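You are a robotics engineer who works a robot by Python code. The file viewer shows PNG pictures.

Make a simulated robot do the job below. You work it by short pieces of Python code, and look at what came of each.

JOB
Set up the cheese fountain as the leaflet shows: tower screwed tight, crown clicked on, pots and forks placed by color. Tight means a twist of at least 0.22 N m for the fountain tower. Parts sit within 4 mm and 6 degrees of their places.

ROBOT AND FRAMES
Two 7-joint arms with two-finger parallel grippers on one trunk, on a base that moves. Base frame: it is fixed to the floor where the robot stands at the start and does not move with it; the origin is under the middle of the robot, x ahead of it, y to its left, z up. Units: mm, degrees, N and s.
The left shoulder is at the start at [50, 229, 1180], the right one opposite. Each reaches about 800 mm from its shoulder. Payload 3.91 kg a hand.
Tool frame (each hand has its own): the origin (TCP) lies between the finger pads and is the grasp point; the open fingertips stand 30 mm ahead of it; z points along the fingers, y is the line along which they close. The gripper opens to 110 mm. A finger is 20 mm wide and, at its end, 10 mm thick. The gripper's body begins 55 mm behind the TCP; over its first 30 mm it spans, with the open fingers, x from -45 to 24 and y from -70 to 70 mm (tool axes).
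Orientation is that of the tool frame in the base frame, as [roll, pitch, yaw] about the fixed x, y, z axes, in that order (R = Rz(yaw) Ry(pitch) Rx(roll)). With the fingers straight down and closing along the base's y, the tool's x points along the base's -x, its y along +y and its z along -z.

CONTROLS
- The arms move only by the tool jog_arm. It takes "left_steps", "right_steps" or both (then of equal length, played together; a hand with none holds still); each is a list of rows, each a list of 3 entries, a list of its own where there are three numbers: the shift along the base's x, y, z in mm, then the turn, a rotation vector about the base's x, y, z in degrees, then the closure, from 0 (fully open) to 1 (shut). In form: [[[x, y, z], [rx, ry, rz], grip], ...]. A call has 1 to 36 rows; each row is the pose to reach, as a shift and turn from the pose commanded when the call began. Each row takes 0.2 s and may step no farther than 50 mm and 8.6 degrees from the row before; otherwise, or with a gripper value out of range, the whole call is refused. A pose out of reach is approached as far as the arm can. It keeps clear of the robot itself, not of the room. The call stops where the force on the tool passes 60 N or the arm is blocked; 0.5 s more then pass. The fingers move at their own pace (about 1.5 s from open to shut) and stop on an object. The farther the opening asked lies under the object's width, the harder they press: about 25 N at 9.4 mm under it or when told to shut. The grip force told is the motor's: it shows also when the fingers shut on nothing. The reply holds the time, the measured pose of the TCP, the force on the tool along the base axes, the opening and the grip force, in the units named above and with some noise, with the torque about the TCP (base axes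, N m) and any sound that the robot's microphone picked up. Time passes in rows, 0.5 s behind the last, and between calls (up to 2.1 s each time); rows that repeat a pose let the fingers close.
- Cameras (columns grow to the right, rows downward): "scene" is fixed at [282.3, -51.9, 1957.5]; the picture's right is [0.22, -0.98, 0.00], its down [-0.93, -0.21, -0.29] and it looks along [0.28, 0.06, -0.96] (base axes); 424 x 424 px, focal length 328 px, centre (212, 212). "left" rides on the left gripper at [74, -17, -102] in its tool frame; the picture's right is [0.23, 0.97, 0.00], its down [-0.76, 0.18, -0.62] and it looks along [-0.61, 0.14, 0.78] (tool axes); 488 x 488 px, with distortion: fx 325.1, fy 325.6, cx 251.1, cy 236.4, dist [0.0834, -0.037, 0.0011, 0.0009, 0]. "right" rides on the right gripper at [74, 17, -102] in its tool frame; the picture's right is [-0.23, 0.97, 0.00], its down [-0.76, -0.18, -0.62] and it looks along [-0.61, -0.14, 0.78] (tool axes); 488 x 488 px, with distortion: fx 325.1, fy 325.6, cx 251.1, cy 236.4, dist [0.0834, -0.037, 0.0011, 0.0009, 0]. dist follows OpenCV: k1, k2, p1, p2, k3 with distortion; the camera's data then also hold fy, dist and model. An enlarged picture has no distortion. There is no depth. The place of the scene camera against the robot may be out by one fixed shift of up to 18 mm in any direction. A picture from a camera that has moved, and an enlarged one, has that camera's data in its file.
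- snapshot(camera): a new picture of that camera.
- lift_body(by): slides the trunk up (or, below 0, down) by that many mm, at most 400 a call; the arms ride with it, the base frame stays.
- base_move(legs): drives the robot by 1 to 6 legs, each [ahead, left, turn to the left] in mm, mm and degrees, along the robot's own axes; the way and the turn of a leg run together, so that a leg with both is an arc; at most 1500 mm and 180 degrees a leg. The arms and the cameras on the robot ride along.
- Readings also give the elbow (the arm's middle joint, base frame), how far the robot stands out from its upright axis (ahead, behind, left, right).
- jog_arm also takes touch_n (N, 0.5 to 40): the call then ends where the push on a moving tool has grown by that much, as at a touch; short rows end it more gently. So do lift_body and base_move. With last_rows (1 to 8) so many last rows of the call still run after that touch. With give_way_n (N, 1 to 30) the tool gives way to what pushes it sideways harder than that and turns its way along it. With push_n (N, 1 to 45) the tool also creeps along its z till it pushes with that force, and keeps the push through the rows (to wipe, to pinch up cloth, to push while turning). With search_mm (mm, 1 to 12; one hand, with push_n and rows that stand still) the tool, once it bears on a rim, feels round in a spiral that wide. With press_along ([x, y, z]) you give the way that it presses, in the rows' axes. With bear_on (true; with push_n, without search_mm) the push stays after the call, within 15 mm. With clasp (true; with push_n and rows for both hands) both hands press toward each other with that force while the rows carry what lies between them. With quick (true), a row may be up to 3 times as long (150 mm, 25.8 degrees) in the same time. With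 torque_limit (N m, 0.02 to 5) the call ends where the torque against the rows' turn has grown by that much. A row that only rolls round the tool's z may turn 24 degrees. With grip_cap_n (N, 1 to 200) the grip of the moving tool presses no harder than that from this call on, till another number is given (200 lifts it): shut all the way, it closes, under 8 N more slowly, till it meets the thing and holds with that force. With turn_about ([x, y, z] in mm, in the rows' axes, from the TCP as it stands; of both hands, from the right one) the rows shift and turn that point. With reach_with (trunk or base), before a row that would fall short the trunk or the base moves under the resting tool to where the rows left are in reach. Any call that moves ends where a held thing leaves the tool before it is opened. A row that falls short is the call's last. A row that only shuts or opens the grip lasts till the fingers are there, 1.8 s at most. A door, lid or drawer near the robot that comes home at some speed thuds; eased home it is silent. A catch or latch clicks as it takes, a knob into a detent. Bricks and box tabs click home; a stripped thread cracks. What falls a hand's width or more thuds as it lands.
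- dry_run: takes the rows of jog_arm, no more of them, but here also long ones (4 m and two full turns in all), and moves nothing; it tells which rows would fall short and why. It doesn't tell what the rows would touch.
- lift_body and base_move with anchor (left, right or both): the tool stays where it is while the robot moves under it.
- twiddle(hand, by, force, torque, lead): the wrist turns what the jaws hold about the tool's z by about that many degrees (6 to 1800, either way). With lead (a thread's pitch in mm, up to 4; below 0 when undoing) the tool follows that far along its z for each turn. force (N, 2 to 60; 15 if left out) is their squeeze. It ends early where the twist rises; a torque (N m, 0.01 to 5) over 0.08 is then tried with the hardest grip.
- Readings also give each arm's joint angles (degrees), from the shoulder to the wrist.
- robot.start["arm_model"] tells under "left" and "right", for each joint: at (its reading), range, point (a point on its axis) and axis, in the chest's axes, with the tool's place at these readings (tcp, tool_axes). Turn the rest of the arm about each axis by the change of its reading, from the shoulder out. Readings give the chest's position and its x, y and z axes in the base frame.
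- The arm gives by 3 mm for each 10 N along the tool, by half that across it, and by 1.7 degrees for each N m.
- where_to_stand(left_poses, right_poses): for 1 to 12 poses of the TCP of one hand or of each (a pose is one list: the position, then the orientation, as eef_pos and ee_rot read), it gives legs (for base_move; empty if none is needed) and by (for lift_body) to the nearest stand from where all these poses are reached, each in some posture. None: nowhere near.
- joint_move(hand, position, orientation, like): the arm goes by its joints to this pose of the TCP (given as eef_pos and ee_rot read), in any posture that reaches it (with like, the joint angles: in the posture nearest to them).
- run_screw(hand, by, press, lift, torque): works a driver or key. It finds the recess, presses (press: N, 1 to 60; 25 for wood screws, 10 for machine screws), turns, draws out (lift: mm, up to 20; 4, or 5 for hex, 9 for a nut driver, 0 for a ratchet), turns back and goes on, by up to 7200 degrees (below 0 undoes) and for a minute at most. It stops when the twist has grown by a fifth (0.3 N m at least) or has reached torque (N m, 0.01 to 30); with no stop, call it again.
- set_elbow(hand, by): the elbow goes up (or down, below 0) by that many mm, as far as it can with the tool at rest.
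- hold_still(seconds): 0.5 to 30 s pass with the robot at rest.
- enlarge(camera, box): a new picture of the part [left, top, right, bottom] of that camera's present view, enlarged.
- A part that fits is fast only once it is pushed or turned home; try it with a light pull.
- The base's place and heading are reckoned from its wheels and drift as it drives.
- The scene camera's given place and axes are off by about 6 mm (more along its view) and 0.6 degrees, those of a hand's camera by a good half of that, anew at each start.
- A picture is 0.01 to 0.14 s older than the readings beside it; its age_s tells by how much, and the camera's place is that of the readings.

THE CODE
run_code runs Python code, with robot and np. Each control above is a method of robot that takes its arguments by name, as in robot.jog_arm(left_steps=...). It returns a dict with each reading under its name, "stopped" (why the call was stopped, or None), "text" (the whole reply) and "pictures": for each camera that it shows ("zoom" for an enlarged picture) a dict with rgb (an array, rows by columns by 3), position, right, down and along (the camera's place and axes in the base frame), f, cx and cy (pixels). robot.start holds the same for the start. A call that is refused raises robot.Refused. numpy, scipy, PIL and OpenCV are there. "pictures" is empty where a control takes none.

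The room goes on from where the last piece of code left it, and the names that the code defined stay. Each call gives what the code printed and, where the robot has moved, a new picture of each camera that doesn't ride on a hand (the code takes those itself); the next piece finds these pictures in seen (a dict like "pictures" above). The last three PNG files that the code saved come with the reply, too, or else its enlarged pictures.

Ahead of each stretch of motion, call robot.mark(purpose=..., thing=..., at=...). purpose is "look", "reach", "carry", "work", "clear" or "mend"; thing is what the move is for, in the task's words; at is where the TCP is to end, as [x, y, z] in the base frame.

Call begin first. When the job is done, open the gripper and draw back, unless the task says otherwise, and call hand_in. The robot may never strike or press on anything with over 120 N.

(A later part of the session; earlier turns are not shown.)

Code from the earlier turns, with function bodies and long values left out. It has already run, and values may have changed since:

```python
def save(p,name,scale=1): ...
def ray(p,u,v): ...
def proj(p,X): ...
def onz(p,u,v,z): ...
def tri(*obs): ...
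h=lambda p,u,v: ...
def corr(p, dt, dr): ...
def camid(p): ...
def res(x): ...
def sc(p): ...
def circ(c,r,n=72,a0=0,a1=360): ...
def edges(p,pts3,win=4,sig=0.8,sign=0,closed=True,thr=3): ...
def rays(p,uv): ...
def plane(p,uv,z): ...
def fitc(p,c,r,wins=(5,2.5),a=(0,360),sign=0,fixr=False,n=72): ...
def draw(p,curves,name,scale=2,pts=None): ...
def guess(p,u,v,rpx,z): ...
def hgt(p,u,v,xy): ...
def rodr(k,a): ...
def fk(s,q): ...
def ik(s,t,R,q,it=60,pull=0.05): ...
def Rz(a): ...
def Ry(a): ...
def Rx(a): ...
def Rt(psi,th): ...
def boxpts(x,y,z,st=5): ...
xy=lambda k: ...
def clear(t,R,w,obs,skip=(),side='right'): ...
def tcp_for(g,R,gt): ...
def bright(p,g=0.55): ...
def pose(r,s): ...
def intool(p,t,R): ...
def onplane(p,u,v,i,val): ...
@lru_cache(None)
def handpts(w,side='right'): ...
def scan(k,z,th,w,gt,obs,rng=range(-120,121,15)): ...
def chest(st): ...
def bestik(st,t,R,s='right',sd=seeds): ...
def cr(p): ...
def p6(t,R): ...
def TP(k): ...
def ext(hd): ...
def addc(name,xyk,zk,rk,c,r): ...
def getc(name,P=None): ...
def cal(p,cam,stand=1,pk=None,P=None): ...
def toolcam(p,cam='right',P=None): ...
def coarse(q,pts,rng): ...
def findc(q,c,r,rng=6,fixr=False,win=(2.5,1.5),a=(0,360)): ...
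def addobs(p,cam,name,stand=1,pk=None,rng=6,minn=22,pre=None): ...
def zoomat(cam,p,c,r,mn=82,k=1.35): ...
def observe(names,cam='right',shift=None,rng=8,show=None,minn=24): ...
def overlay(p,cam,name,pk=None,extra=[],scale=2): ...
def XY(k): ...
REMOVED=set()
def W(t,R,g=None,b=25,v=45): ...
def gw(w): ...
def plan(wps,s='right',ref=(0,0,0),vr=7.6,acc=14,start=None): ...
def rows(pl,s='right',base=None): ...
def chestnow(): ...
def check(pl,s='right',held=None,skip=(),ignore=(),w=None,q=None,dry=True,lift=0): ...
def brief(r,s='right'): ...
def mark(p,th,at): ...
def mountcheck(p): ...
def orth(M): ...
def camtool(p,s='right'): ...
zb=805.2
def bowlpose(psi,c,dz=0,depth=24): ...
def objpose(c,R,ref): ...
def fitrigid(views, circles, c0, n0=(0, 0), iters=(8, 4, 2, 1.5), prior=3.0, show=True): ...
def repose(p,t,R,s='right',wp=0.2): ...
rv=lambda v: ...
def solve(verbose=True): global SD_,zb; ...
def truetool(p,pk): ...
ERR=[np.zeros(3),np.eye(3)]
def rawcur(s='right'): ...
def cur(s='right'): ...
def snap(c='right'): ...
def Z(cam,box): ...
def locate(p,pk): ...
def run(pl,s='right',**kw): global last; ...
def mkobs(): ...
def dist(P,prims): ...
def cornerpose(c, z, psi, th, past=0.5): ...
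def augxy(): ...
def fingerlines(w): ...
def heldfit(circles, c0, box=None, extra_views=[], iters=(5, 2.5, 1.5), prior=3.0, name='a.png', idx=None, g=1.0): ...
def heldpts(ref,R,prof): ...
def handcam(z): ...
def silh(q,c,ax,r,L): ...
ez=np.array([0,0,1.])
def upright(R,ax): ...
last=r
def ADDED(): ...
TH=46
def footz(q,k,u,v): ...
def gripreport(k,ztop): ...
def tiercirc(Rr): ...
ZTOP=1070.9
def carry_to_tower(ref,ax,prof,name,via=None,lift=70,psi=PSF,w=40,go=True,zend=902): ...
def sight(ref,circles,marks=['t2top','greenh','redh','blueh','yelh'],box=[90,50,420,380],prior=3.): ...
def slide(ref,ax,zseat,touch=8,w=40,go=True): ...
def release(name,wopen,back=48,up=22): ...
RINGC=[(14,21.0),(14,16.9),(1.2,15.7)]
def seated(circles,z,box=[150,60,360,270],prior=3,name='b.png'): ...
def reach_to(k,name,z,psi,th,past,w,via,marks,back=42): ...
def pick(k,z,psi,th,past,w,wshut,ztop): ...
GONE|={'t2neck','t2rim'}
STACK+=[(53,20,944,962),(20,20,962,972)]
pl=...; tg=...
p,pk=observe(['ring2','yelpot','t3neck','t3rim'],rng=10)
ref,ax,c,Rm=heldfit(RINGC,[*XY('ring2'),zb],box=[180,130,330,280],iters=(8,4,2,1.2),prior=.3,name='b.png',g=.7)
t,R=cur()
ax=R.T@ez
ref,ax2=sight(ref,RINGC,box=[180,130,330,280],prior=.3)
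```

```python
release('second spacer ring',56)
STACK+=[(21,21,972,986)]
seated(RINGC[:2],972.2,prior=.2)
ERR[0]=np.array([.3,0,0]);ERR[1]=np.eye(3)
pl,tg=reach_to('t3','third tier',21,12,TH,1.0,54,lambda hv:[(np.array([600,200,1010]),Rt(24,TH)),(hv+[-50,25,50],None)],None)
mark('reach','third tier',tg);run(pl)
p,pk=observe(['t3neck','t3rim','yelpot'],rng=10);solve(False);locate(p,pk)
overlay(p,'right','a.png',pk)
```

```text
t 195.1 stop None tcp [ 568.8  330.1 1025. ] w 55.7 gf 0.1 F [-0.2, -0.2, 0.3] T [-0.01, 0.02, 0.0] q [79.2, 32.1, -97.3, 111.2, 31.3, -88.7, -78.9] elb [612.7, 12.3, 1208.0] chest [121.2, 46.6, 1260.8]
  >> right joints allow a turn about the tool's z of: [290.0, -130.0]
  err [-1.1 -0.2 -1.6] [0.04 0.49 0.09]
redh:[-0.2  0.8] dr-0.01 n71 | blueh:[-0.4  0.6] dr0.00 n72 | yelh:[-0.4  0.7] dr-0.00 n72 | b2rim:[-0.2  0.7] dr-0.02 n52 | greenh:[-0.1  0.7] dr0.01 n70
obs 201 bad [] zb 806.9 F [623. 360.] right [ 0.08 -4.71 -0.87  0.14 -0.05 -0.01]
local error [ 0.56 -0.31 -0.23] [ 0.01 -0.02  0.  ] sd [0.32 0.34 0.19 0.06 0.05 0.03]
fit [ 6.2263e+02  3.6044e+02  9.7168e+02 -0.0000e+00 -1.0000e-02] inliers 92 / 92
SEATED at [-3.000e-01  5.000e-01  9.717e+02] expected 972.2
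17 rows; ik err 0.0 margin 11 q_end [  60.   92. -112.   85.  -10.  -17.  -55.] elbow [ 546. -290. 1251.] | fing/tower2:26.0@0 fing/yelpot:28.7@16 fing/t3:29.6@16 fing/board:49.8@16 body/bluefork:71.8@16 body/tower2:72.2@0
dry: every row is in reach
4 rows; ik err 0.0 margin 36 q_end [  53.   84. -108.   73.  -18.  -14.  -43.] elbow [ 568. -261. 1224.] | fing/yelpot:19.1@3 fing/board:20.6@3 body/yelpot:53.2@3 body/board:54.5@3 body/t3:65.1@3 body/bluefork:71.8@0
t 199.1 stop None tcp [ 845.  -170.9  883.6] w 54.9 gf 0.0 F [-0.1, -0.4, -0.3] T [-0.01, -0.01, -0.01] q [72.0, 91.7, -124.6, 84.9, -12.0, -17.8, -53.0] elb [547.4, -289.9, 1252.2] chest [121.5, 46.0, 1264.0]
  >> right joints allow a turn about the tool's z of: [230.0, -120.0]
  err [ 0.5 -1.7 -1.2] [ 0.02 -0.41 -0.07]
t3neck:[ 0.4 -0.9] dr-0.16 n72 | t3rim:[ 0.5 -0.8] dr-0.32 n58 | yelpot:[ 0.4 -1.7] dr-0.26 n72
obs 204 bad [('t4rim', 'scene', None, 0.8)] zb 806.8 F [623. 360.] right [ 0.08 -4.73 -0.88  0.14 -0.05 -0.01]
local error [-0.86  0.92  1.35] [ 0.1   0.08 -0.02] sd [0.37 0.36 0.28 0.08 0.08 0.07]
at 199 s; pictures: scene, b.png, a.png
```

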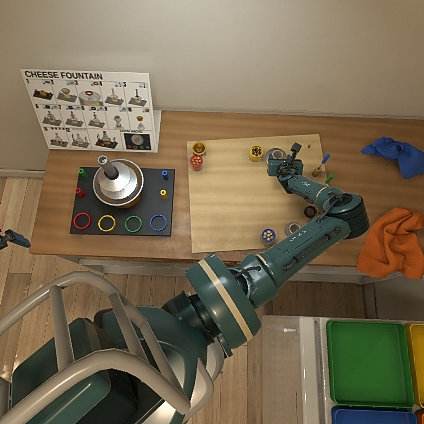

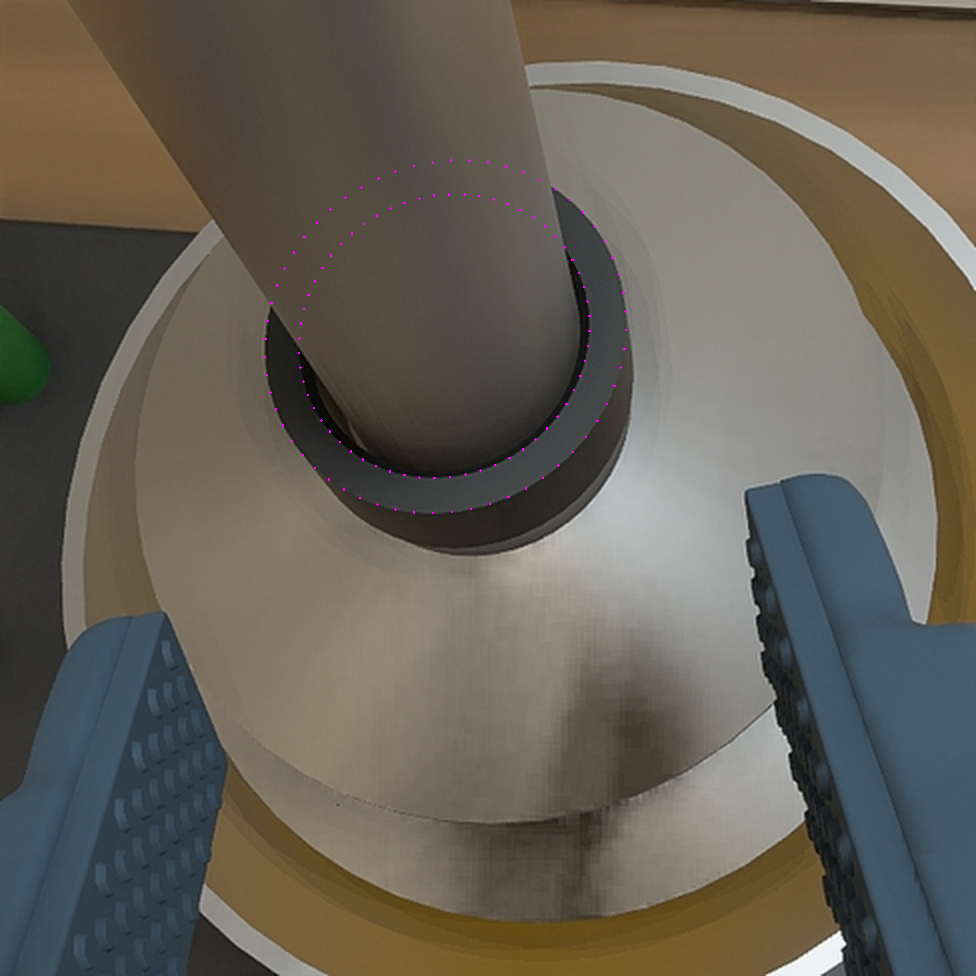

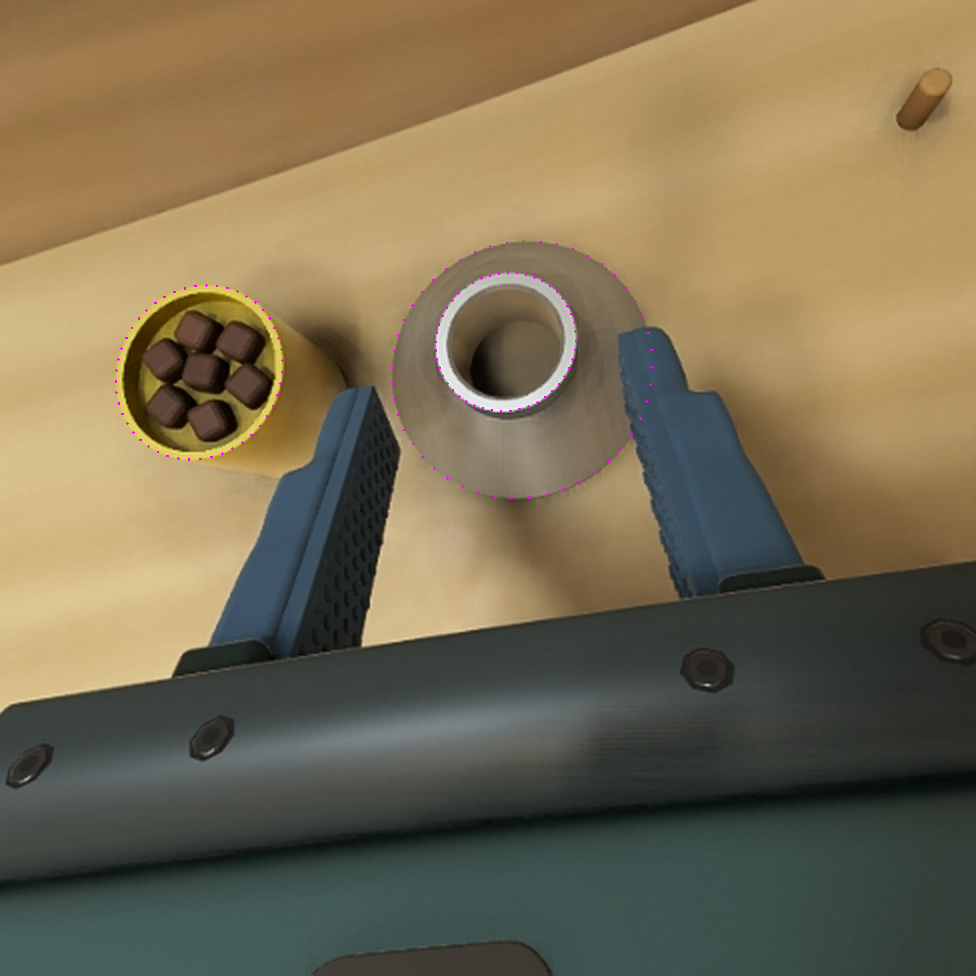

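```python
pick('t3',21,12,TH,1.0,50,28,28)
ref,ax,c,Rm=heldfit(tiercirc(41.95),[*XY('t3'),zb],box=[130,90,380,340],iters=(6,3,2,1.2),name='b.png');print(ref,ax)
REMOVED.add('t3');GONE|={'t3neck','t3rim'}
assert 37.5<last['right_width']<41 and abs(c[2]-zb)<3
carry_to_tower(ref,ax,[(0,42),(28,20)],'third tier',lift=100,zend=986)
ref,ax=sight(ref,tiercirc(41.95),box=[130,90,380,340])
```

```text
t 200.9 stop None tcp [ 875.5 -162.1  854.3] w 39.1 gf 25.1 F [0.6, 0.0, 0.4] T [0.02, 0.02, -0.03] q [65.3, 82.0, -123.3, 72.1, -23.5, -14.5, -34.7] elb [573.3, -252.5, 1230.4] chest [121.6, 46.0, 1264.0]
  >> right joints allow a turn about the tool's z of: [360.0, -150.0]
  err [0.2 1.8 0.2] [-0.01  0.26  0.11]
corner above board 21.1 top centre in tool [-5.6  1.8 24.1]
fit [ 8.8750e+02 -1.5908e+02  8.0671e+02  3.4000e-01  3.8000e-01] inliers 67 / 67
[-25.958829     0.69130129  43.47210553] [ 0.7197982   0.00638388 -0.69415401]
21 rows; ik err 0.0 margin 20 q_end [ 88.  33. -89. 105.  43. -89. -91.] elbow [ 618.   13. 1256.] | held/yelpot:15.0@0 fing/yelpot:23.6@0 fing/tower2:26.2@20 held/tower2:27.0@16 fing/board:28.1@0 body/yelpot:57.7@0
t 205.5 stop None tcp [ 612.   355.3 1123.3] w 39.1 gf 24.7 F [0.1, 0.1, -0.8] T [0.01, 0.0, -0.01] q [92.2, 32.6, -93.4, 105.0, 45.1, -87.6, -89.6] elb [617.0, 16.0, 1266.9] chest [121.6, 45.5, 1258.6]
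  >> right joints allow a turn about the tool's z of: [340.0, -100.0]
  err [0.  2.1 0.4] [-0.15 -0.14 -0.18]
t2top:[-0.1  0.7] dr0.02 n57 | greenh:[0.2 0.6] dr0.01 n70 | redh:miss | blueh:[-0.   0.4] dr0.01 n72 | yelh:[-0.2  0.5] dr0.04 n26
obs 208 bad [] zb 806.8 F [623. 360.] right [ 0.09 -4.73 -0.87  0.14 -0.05 -0.01]
local error [ 0.37 -0.53 -0.14] [ 0.06  0.02 -0.  ] sd [0.24 0.27 0.2  0.04 0.03 0.03]
fit [ 6.23840e+02  3.60980e+02  1.07582e+03  2.20000e-01 -1.00000e-01] inliers 94 / 94
ref [-25.08  -0.2   42.22] moved in grip [ 0.88 -0.89 -1.25] bottom - tower [0.76 1.08 4.92] lean [-0.1  -0.22]
at 206 s; pictures: scene, b.png, a.png
```

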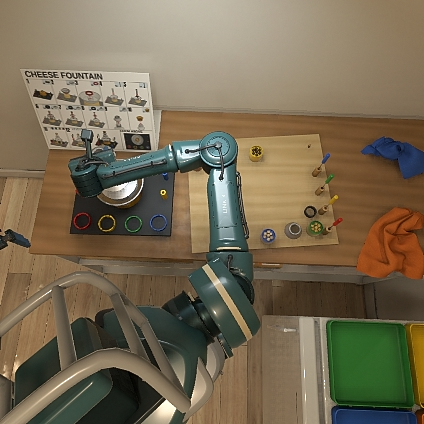

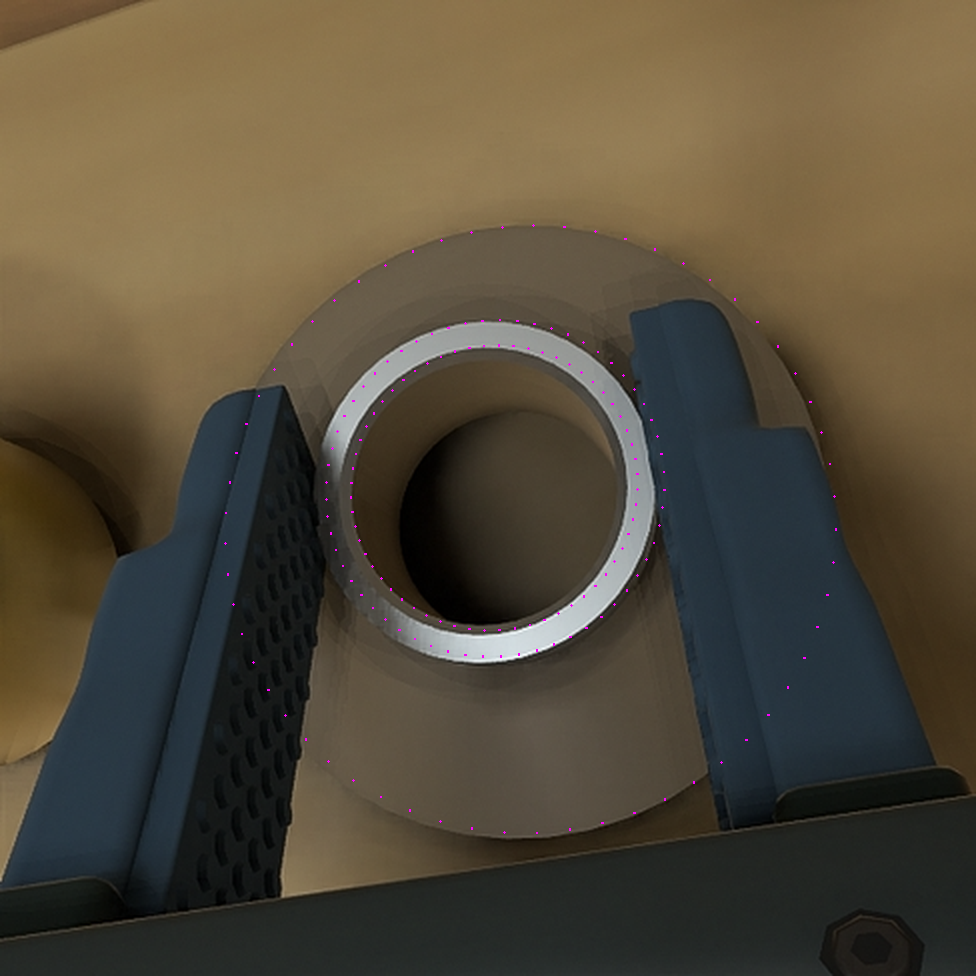

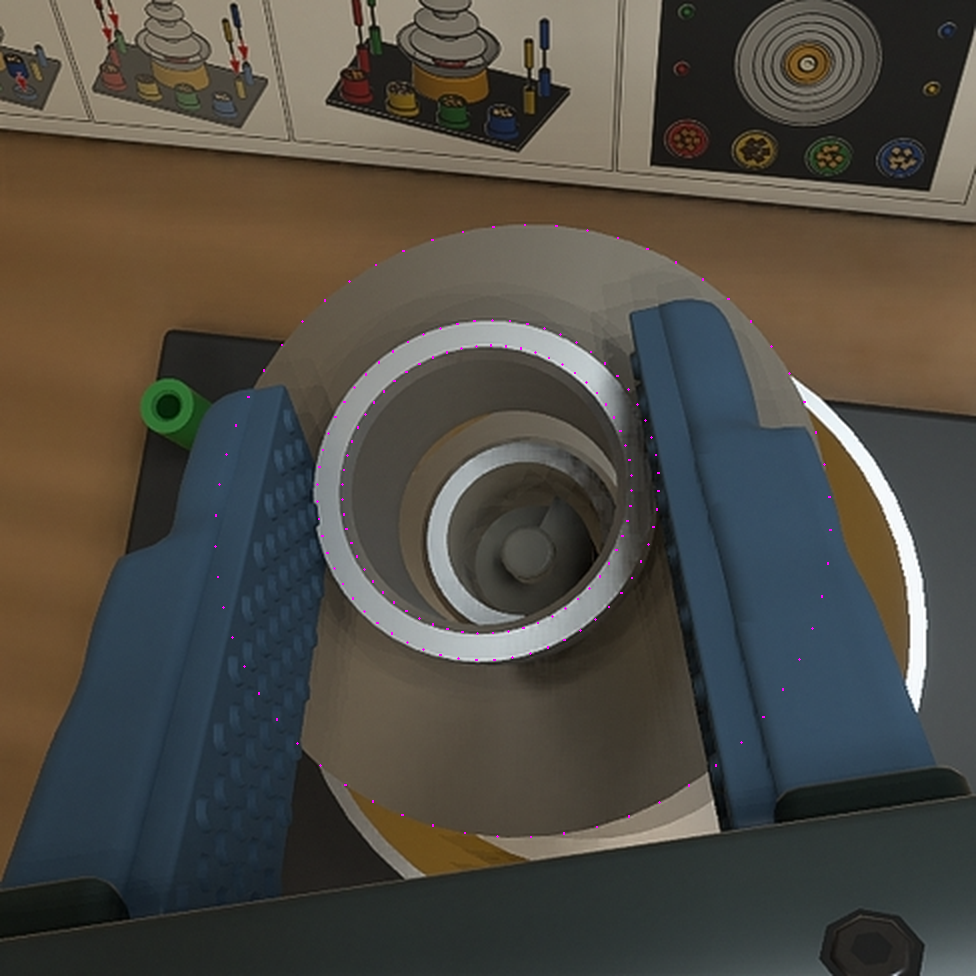

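```python
t,R=cur();ref,ax,c,Rm=heldfit(tiercirc(41.95),t+R@ref,box=[130,90,380,340],iters=(4,3,2,1.5,1.2),name=None);print(ref,c-[*XY('T'),ZTOP])
slide(ref,ax,986.4)
```

```text
fit [ 6.23790e+02  3.61090e+02  1.07576e+03 -4.00000e-01 -5.70000e-01] inliers 186 / 186
[-25.11409618  -0.32099067  42.26745986] [0.71132737 1.18997054 4.86219939]
12 rows; ik err 0.0 margin 28 q_end [ 83.  32. -99. 103.  35. -81. -83.] elbow [ 615.   17. 1223.] | body/tower2:26.6@11 fing/base:99.1@11 arm/tower2:108.7@11 fing/bowl:116.9@11 body/bowl:138.3@11 body/base:154.4@11
t 209.8 stop None tcp [ 611.8  351.8 1033.7] w 39.1 gf 25.1 F [0.2, 4.3, 0.9] T [0.07, 0.0, 0.03] q [82.9, 32.6, -98.3, 103.4, 34.5, -81.2, -83.6] elb [614.8, 13.7, 1221.7] chest [121.4, 45.7, 1258.6]
  >> right joints allow a turn about the tool's z of: [320.0, -120.0]
  err [ 0.1 -2.   1.7] [ 0.5  -0.05  0.18]
part at [623.1 358.4 986.2] seat 986.4
at 210 s; pictures: scene, 480_zoom.png
```

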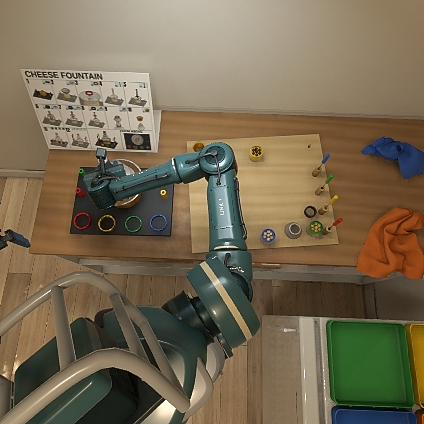

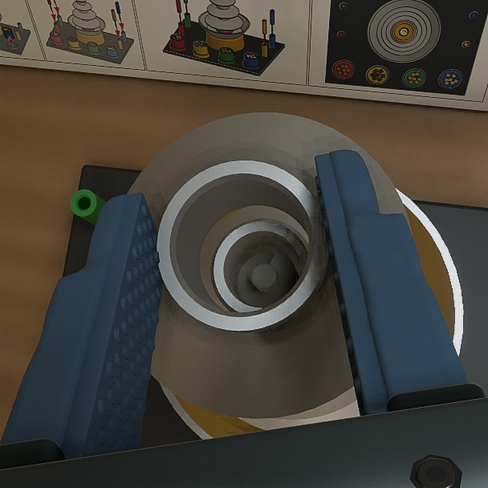

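```python
release('third tier',54)
STACK+=[(42,20,986,1004),(20,20,1004,1014)]
seated(tiercirc(41.95),986.2,box=[110,40,380,310])
def scan2(k,z,ths,psis,w,past=1.5):
    O=mkobs()
    for th in ths:
        o=[]
        for psi in psis:
            tg,Rg=cornerpose(XY(k),zb+z,psi,th,past=past);c=min(clear(tg-Rg[:,2]*b,Rg,w,{a:v for a,v in O.items() if a!='bowl'},skip=(k,))[0] for b in (0,20,40));o.append(f'{psi}:{c[0]:.0f}{c[1][:6]}')
        print(k,th,' '.join(o))
scan2('ring3',4.8,(25,35,46),range(-135,-79,7),50)
```

```text
t 211.7 stop None tcp [ 569.7  326.7 1053.9] w 53.8 gf 0.1 F [0.5, -0.2, -0.7] T [-0.01, 0.0, 0.03] q [84.1, 33.0, -97.2, 113.5, 35.9, -90.4, -79.2] elb [616.0, 10.7, 1228.2] chest [121.6, 45.4, 1258.6]
  >> right joints allow a turn about the tool's z of: [310.0, -120.0]
  err [-0.7 -0.8 -1.8] [-0.52 -0.07 -0.4 ]
redh:[-0.5 -0.7] dr-0.03 n72 | blueh:[-0.7 -0.9] dr0.02 n72 | yelh:[-0.9 -0.9] dr0.02 n72 | b2rim:[-0.7 -0.7] dr0.02 n42 | greenh:[-0.5 -0.8] dr-0.02 n71
obs 213 bad [] zb 806.8 F [623. 360.] right [ 0.1  -4.74 -0.86  0.14 -0.05 -0.01]
local error [ 0.73  0.32 -0.27] [0.13 0.   0.12] sd [0.34 0.37 0.18 0.06 0.05 0.03]
fit [ 6.2310e+02  3.5917e+02  9.8628e+02 -4.0000e-02  3.0000e-02] inliers 138 / 139
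SEATED at [ 1.000e-01 -9.000e-01  9.863e+02] expected 986.2
ring3 25 -135:-9yelsta -128:-5yelsta -121:-1yelsta -114:2yelsta -107:4greenp -100:4greenp -93:4greenp -86:1yelfor
ring3 35 -135:-7yelsta -128:-3yelsta -121:1yelsta -114:4yelsta -107:5greenp -100:4greenp -93:5greenp -86:5greenp
ring3 46 -135:-5yelsta -128:-1yelsta -121:3yelsta -114:6yelsta -107:7greenp -100:6greenp -93:6greenp -86:7greenp
at 212 s; pictures: scene, b.png
```

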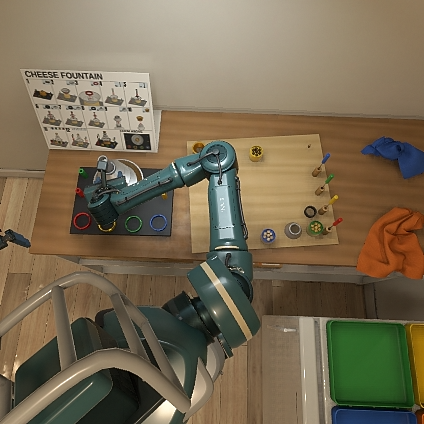

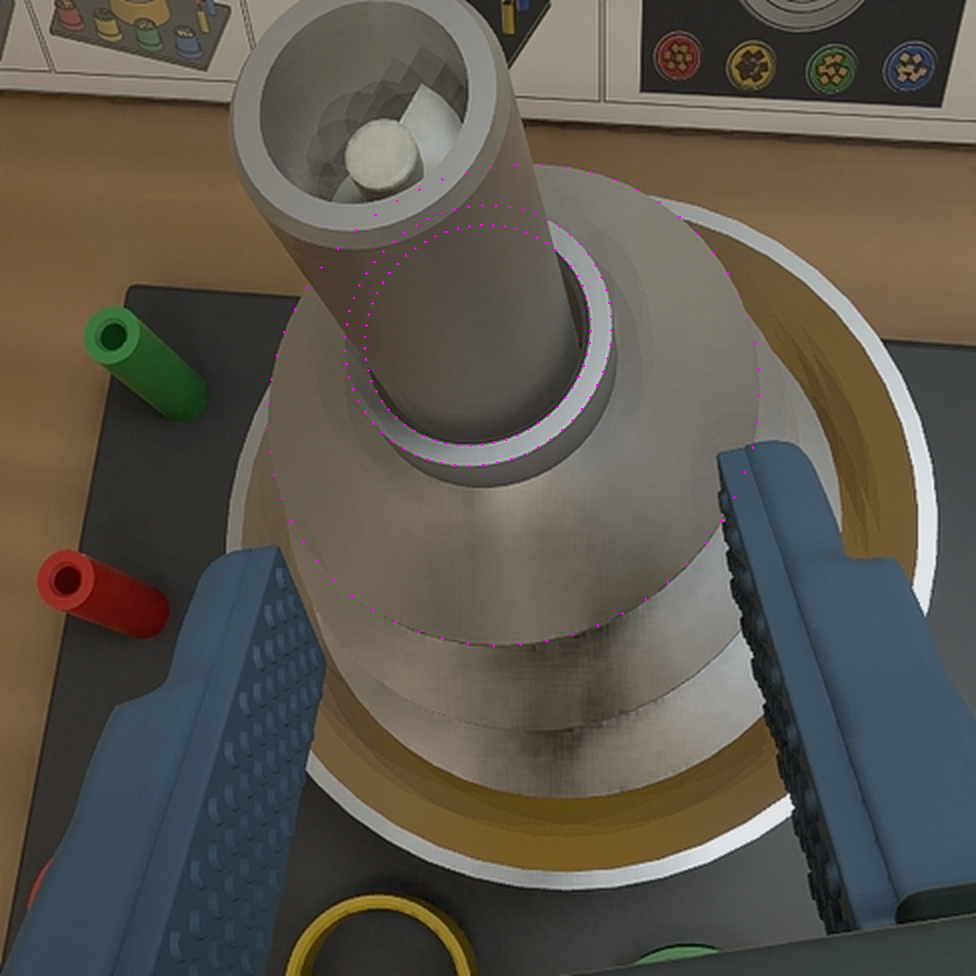

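```python
scan2('ring3',4.8,(46,),range(-86,-60,5),50)
ERR[0]=np.array([.3,0,0]);ERR[1]=np.eye(3)
PS3=-80
pl,tg=reach_to('ring3','spacer',4.8,PS3,TH,1.5,52,lambda hv:[(np.array([610,190,1030]),Rt(5,TH)),(hv+[-8,70,50],None)],None,back=48)
```

```text
ring3 46 -86:7greenp -81:6greenp -76:5greenp -71:5greenp -66:4greenp -61:3greenp
20 rows; ik err 0.0 margin 5 q_end [  52.   89. -104.   97.   51.  -78.  -25.] elbow [ 555. -281. 1241.] | fing/greenpot:17.8@19 fing/tower2:22.7@1 fing/t4:27.0@18 fing/ring3:31.9@19 fing/board:37.8@19 fing/yelstand:53.8@19
dry: every row is in reach
4 rows; ik err 0.0 margin 38 q_end [  45.   86. -104.   88.   51.  -69.  -25.] elbow [ 560. -274. 1228.] | fing/board:4.4@3 fing/greenpot:6.7@3 fing/yelstand:22.5@3 fing/t4:24.7@1 body/t4:25.4@3 fing/greenstand:35.6@3
at 212 s; pictures: scene
```

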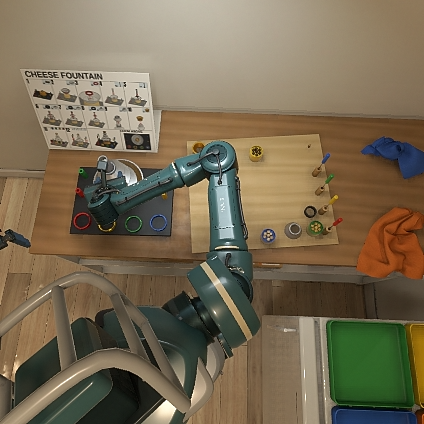

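```python
mark('reach','third spacer ring',tg);run(pl)
p,pk=observe(['ring3','greenpot','yelstand','redstand','greenstand','t4neck'],rng=10);solve(False);locate(p,pk)
overlay(p,'right','a.png',pk)
```

```text
t 216.0 stop None tcp [ 693.5 -269.9  873. ] w 52.2 gf 0.0 F [-0.3, -0.1, 0.1] T [0.01, 0.0, -0.01] q [51.3, 89.9, -103.0, 97.3, 50.9, -78.0, -25.4] elb [550.8, -285.9, 1240.7] chest [121.3, 45.4, 1255.9]
  >> right joints allow a turn about the tool's z of: [190.0, -140.0]
  err [ 0.4 -0.8  0.4] [-0.07 -0.15  0.24]
ring3:[-0.1 -0.6] dr-0.07 n66 | greenpot:[ 0.2 -0.5] dr-0.10 n71 | yelstand:[-0.1 -0.4] dr-0.03 n57 | redstand:out | greenstand:[-0.4 -0.4] dr-0.05 n59 | t4neck:[ 0.2 -0.7] dr-0.05 n45
obs 218 bad [] zb 806.7 F [623. 360.] right [ 0.11 -4.72 -0.88  0.14 -0.06 -0.01]
local error [0.1  0.72 0.38] [ 0.07 -0.04 -0.01] sd [0.34 0.35 0.24 0.08 0.07 0.05]
at 216 s; pictures: scene, a.png
```

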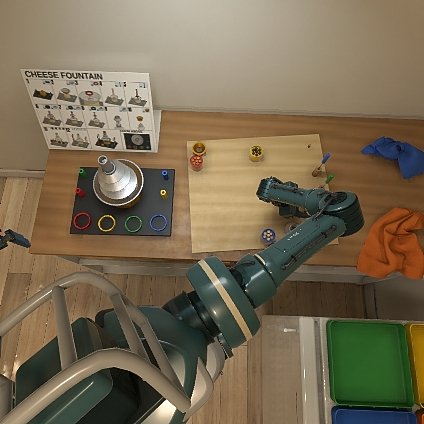

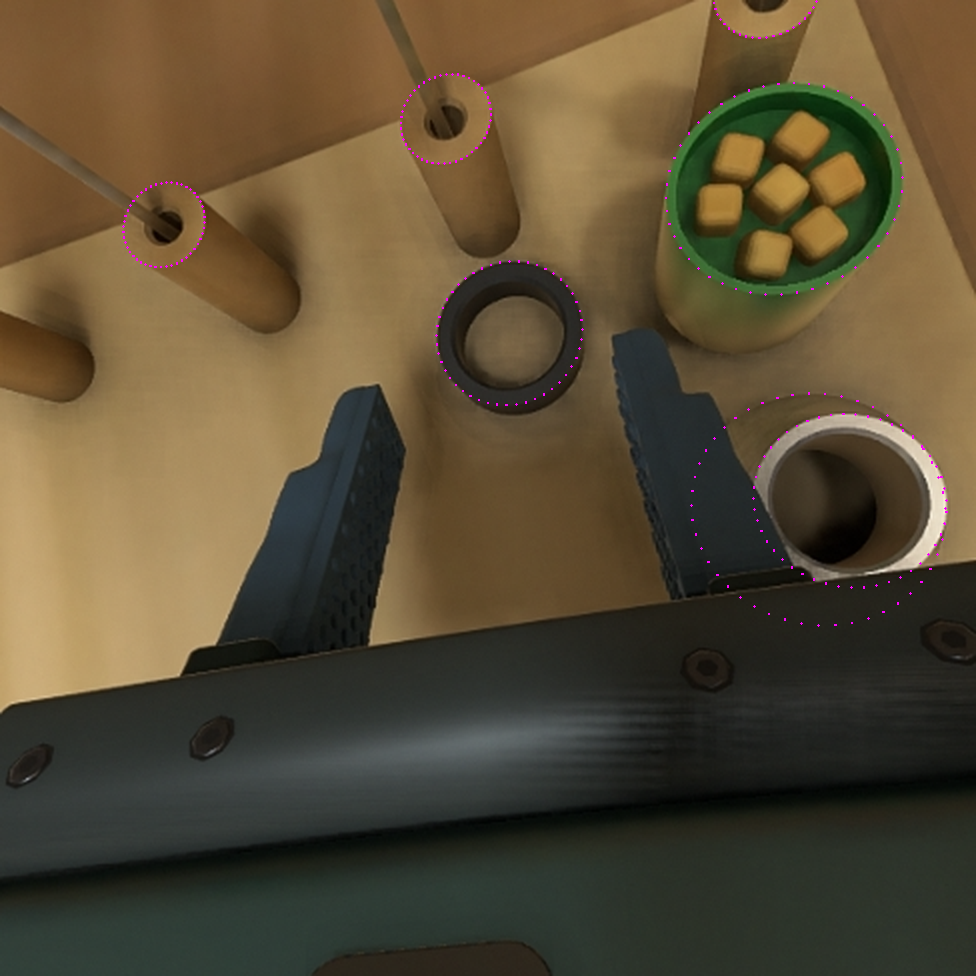

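```python
pick('ring3',4.8,PS3,TH,1.5,49,30,14)
ref,ax,c,Rm=heldfit(RINGC,[*XY('ring3'),zb],box=[180,130,330,280],iters=(8,4,3,2,1.2),prior=.3,name='b.png',g=.7);t,R=cur();ax=R.T@ez
REMOVED.add('ring3');GONE.add('ring3')
assert 39<last['right_width']<43 and abs(c[2]-zb)<3
d=R[:,2]*[1,1,0];d/=np.linalg.norm(d)
via=[W(t+[0,0,14]-2*d,R,b=7,v=15),W(t+[0,0,80]-55*d+[8,0,0],R,b=35,v=35),W([700,20,1030],Rz(55)@R,b=80)]
carry_to_tower(ref,ax,[(0,21),(14,21)],'third spacer ring',via=via,zend=1014)
ref,ax2=sight(ref,RINGC,box=[180,130,330,280],prior=.3)
```

```text
t 217.7 stop None tcp [ 700.5 -304.3  838.7] w 40.6 gf 25.2 F [0.1, 0.2, 0.4] T [0.0, 0.0, 0.03] q [47.0, 86.6, -105.8, 88.4, 51.6, -69.2, -25.2] elb [559.6, -272.7, 1223.4] chest [121.2, 45.5, 1255.9]
  >> right joints allow a turn about the tool's z of: [190.0, -140.0]
  err [ 1.3 -0.4 -0.1] [-0.   -0.19 -0.27]
corner above board 4.7 top centre in tool [-4.3  1.2 22. ]
fit [ 7.0265e+02 -3.1784e+02  8.0439e+02 -2.7300e+00  2.0000e-02] inliers 44 / 45
23 rows; ik err 0.0 margin 4 q_end [ 86.  33. -87. 106.  41. -90. -92.] elbow [ 618.   11. 1236.] | held/tower2:7.6@22 held/yelstand:8.7@0 fing/board:11.2@0 fing/greenpot:11.8@0 fing/tower2:12.4@22 fing/yelstand:20.9@0
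t 222.8 stop None tcp [ 609.8  353.6 1109.8] w 40.6 gf 24.9 F [-0.1, 0.6, -1.0] T [0.03, -0.02, 0.01] q [86.0, 33.2, -87.8, 105.9, 41.0, -89.5, -92.1] elb [618.5, 15.6, 1233.7] chest [122.6, 45.8, 1256.0]
  >> right joints allow a turn about the tool's z of: [340.0, -110.0]
  err [-0.5  1.3  0.1] [-0.39 -0.04  0.38]
t2top:[0.9 0.7] dr0.01 n72 | greenh:[1.  0.7] dr0.01 n72 | redh:miss | blueh:[0.7 0.6] dr0.01 n72 | yelh:[0.7 0.7] dr0.02 n33
obs 222 bad [('t4rim', 'scene', None, 0.8)] zb 806.7 F [623.  360.1] right [ 0.11 -4.71 -0.89  0.14 -0.06 -0.01]
local error [-0.9  -0.52 -0.05] [0.01 0.01 0.05] sd [0.23 0.25 0.19 0.04 0.03 0.02]
fit [6.21620e+02 3.60010e+02 1.07417e+03 3.00000e-02 2.00000e-02] inliers 42 / 42
ref [-15.41   0.39  35.19] moved in grip [-0.44 -0.11  0.74] bottom - tower [-1.48  0.08  3.27] lean [ 0.02 -0.03]
at 223 s; pictures: scene, b.png, a.png
```

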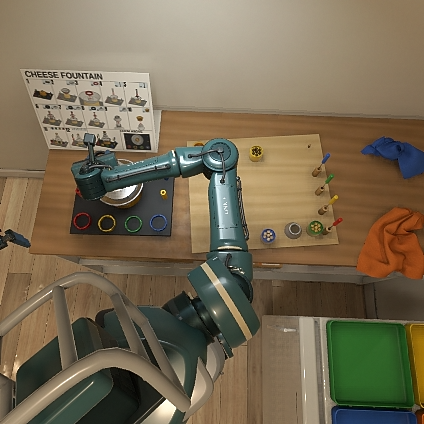

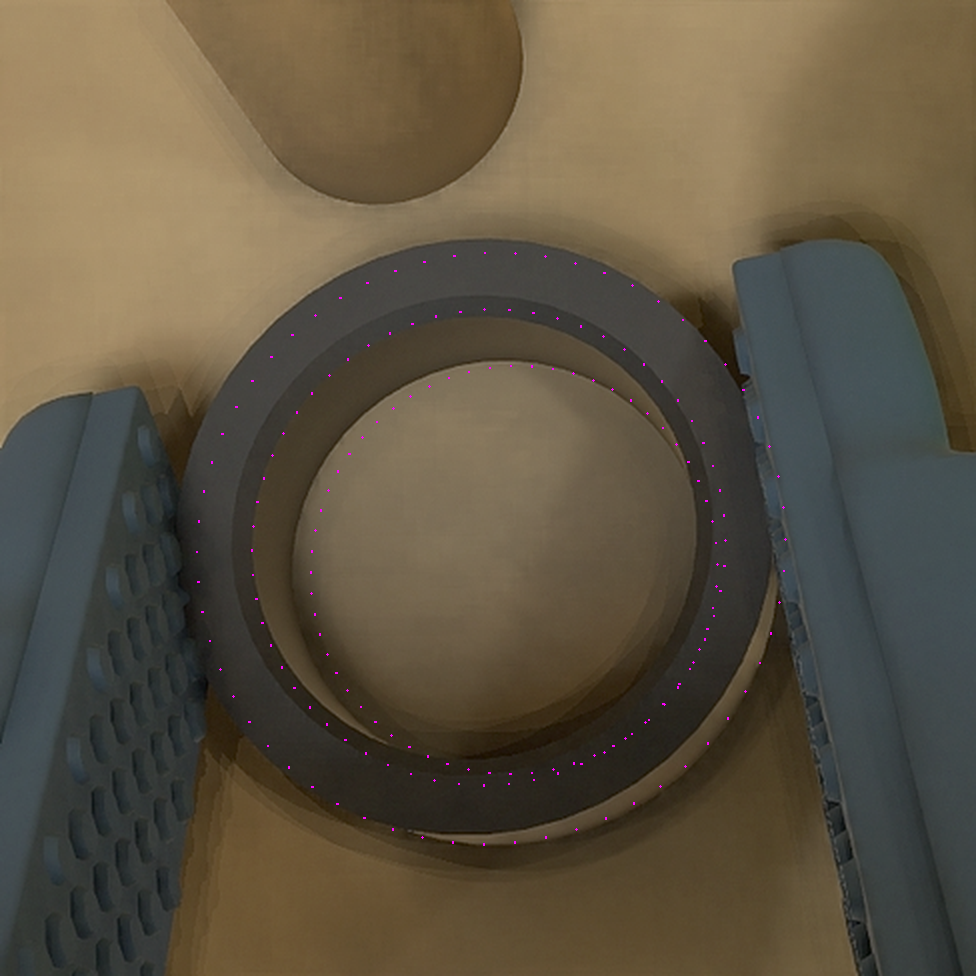

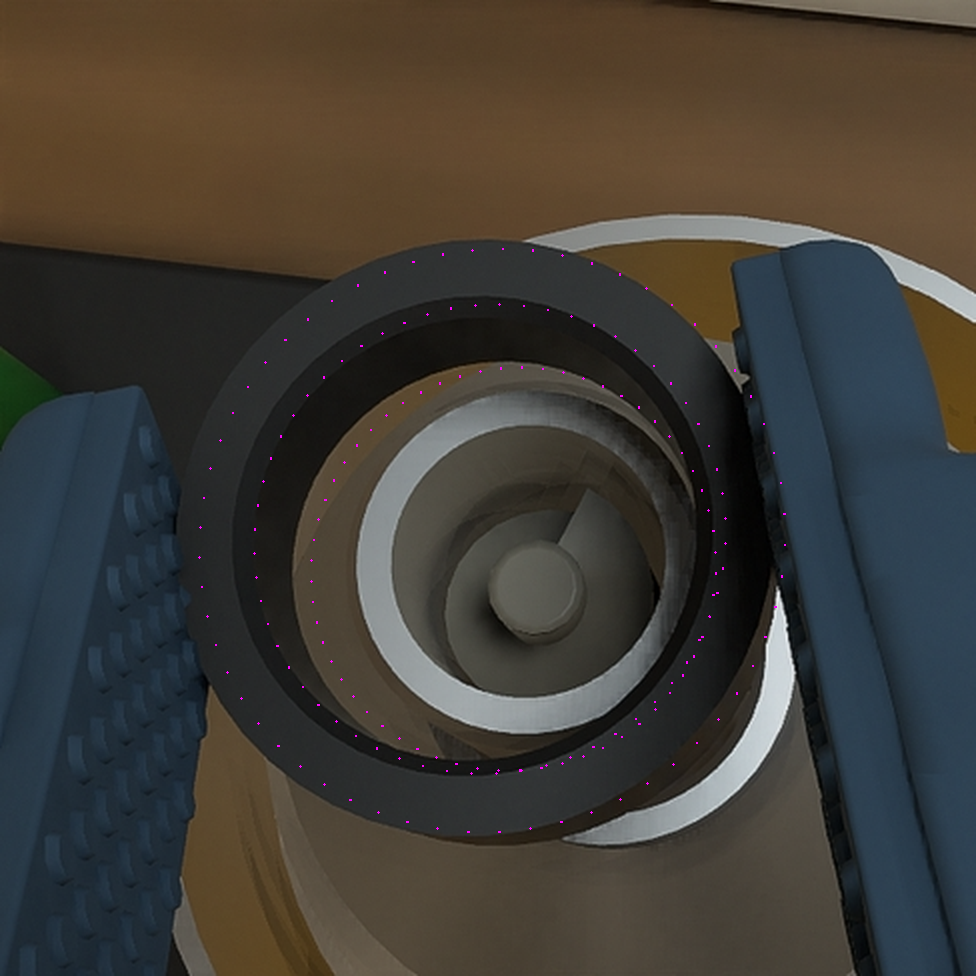

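```python
t,R=cur();ref,ax2,c,Rm=heldfit(RINGC,t+R@np.array([-13.3,-.35,33.0]),box=[180,130,330,280],iters=(4,3,2,1.2),prior=.3,g=.7);print(ref,c-[*XY('T'),ZTOP])
```

```text
fit [ 6.20980e+02  3.60470e+02  1.07763e+03 -1.80000e-01 -1.00000e-02] inliers 191 / 191
[-13.15255294  -0.31835143  32.54299204] [-2.1315479   0.53387879  6.7292556 ]
at 223 s; pictures: a.png
```

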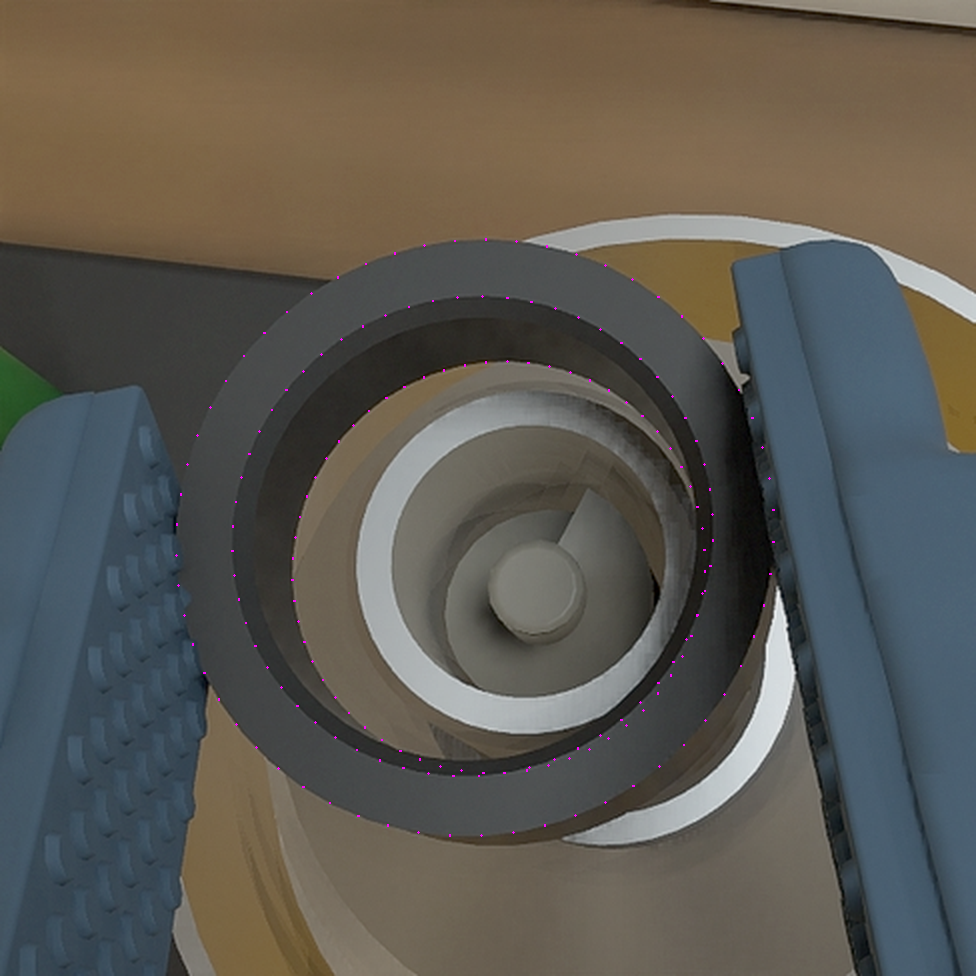

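```python
slide(ref,ax2,1014.5)
scan2('t4',21,(30,46),range(-110,41,15),50,past=1.)
```

```text
10 rows; ik err 0.0 margin 26 q_end [ 81.  33. -94. 104.  35. -84. -87.] elbow [ 617.   11. 1213.] | body/tower2:36.4@9 fing/base:111.7@9 arm/tower2:117.3@9 fing/bowl:128.4@9 body/bowl:151.0@9 body/base:166.0@9
t 226.0 stop None tcp [ 610.9  352.6 1044.3] w 40.6 gf 25.1 F [1.2, -0.8, 2.4] T [-0.07, -0.03, 0.02] q [80.5, 32.9, -92.8, 104.1, 33.9, -84.0, -87.5] elb [615.7, 11.7, 1213.7] chest [121.4, 46.4, 1256.0]
  >> right joints allow a turn about the tool's z of: [300.0, -120.0]
  err [-1.  -0.4 -0.3] [ 0.33 -0.06  0.03]
part at [ 622.1  359.8 1012.2] seat 1014.5
t4 30 -110:15greenp -95:23greenp -80:30bluepo -65:27greenp -50:20greenp -35:12greenp -20:6greenp -5:6greenp 10:6greenp 25:5greenp 40:4greenp
t4 46 -110:18greenp -95:8bluepo -80:8bluepo -65:8bluepo -50:8bluepo -35:8bluepo -20:9greenp -5:7greenp 10:8greenp 25:5greenp 40:0greenp
at 226 s; pictures: scene
```

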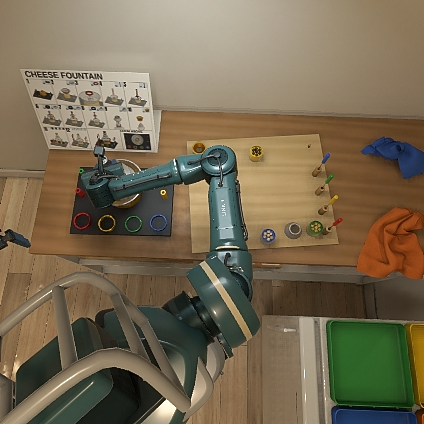

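```python
release('third spacer ring',56)
STACK+=[(21,21,1014,1028)]
seated(RINGC[:2],1014,prior=.2)
ERR[0]=np.array([.3,0,0]);ERR[1]=np.eye(3)
PS4=-68;TH4=30
pl,tg=reach_to('t4','top tier',20.5,PS4,TH4,1.0,54,lambda hv:[(np.array([620,190,1050]),Rt(5,42)),(hv+[15,75,65],None)],None,back=48)
```

```text
t 227.5 stop None tcp [ 570.1  328.1 1066.7] w 56.4 gf 0.0 F [-0.3, 0.1, 0.6] T [-0.05, 0.0, 0.03] q [81.5, 33.7, -91.7, 114.5, 35.1, -92.6, -83.2] elb [618.0, 6.2, 1219.2] chest [121.6, 46.5, 1255.9]
  >> right joints allow a turn about the tool's z of: [290.0, -120.0]
  err [0.4 0.1 0.4] [ 0.17 -0.02  0.24]
redh:[-0.4  0.3] dr-0.00 n72 | blueh:[0.  0.6] dr-0.01 n72 | yelh:[0.1 0.5] dr-0.00 n72 | b2rim:[-0.1  0.5] dr-0.04 n46 | greenh:[-0.4  0.4] dr-0.02 n71
obs 227 bad [('t4rim', 'scene', None, 0.8)] zb 806.7 F [623.  360.1] right [ 0.11 -4.7  -0.89  0.14 -0.06 -0.01]
local error [-0.02 -0.33 -0.02] [-0.05 -0.   -0.26] sd [0.35 0.38 0.18 0.06 0.05 0.03]
fit [ 6.22940e+02  3.60780e+02  1.01373e+03  1.00000e-02 -1.00000e-02] inliers 97 / 97
SEATED at [-0.0000e+00  7.0000e-01  1.0137e+03] expected 1014
19 rows; ik err 0.0 margin 7 q_end [  52.  107. -106.  123.   44.  -67.  -27.] elbow [ 497. -329. 1295.] | fing/tower2:20.9@1 fing/t4:37.3@18 fing/bluepot:47.8@16 fing/greenpot:58.1@18 fing/board:61.8@18 body/bluepot:70.9@18
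dry: every row is in reach
4 rows; ik err 0.0 margin 22 q_end [  46.  101. -108.  115.   42.  -58.  -24.] elbow [ 519. -315. 1281.] | fing/board:20.2@3 fing/greenpot:28.9@3 body/bluepot:29.6@3 fing/bluepot:53.7@3 body/t4:68.0@3 body/redfork:68.7@3
at 228 s; pictures: scene, b.png
```

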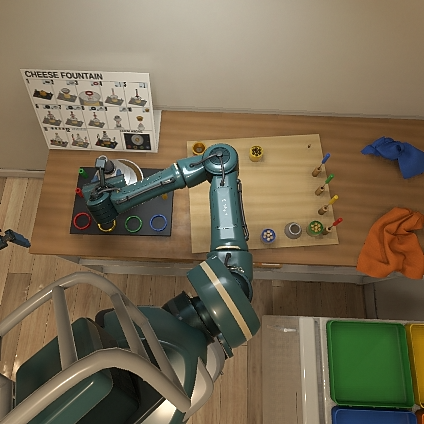

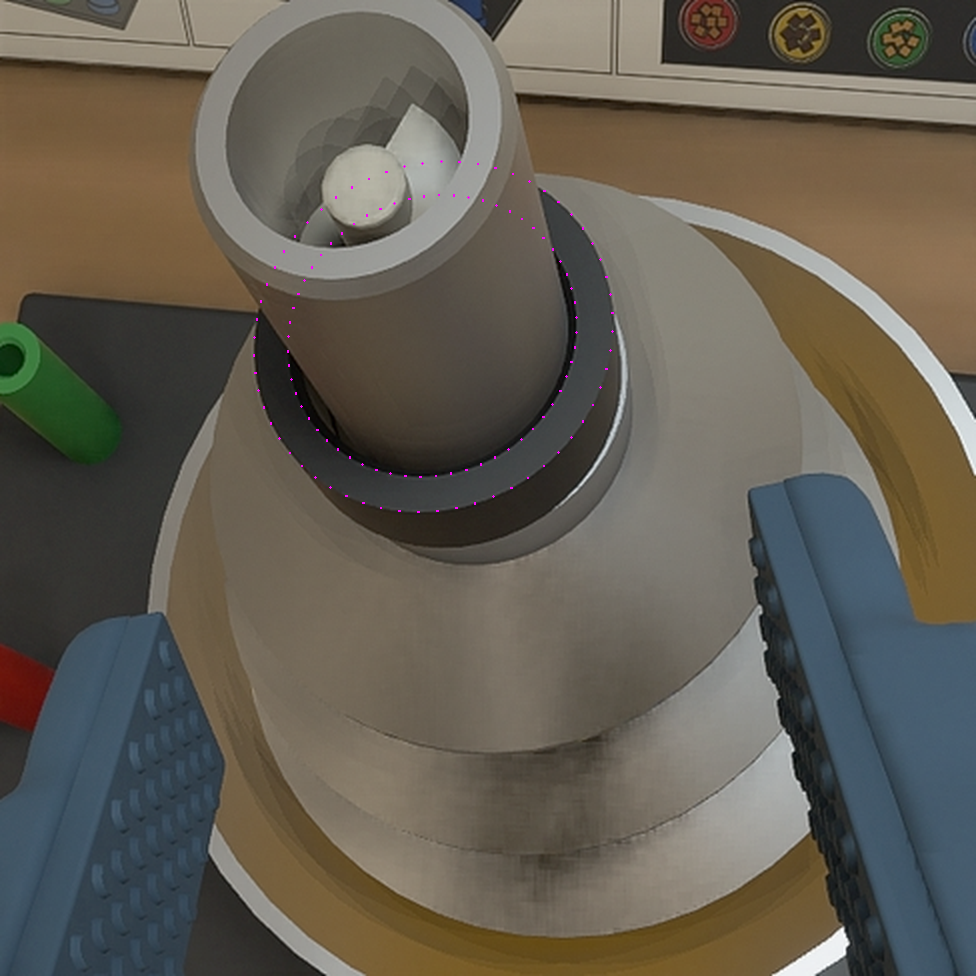

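```python
mark('reach','top tier',tg);run(pl)
p,pk=observe(['t4neck','t4rim','greenpot','yelstand','redstand','bluepot'],rng=10);solve(False);locate(p,pk)
overlay(p,'right','a.png',pk)
```

```text
t 231.7 stop None tcp [ 607.1 -241.3  899.4] w 54.3 gf 0.0 F [0.2, -0.5, 0.4] T [0.02, 0.0, 0.0] q [49.6, 106.7, -104.1, 123.2, 45.0, -65.8, -26.5] elb [501.9, -325.2, 1297.9] chest [121.6, 46.5, 1255.8]
  >> right joints allow a turn about the tool's z of: [240.0, -150.0]
  err [-1.  -0.5 -0.1] [ 0.31  0.03 -0.35]
t4neck:[ 0.1 -0.8] dr-0.00 n71 | t4rim:[ 0.1 -0.8] dr-0.18 n58 | greenpot:[ 0.  -0.7] dr-0.04 n44 | yelstand:out | redstand:out | bluepot:[-0. -1.] dr-0.11 n27
obs 231 bad [('t4rim', 'scene', None, 1.0)] zb 806.7 F [623.  360.1] right [ 0.1  -4.69 -0.9   0.14 -0.05 -0.01]
local error [0.03 0.9  0.13] [-0.03  0.1  -0.07] sd [0.34 0.35 0.22 0.07 0.07 0.05]
at 232 s; pictures: scene, a.png
```

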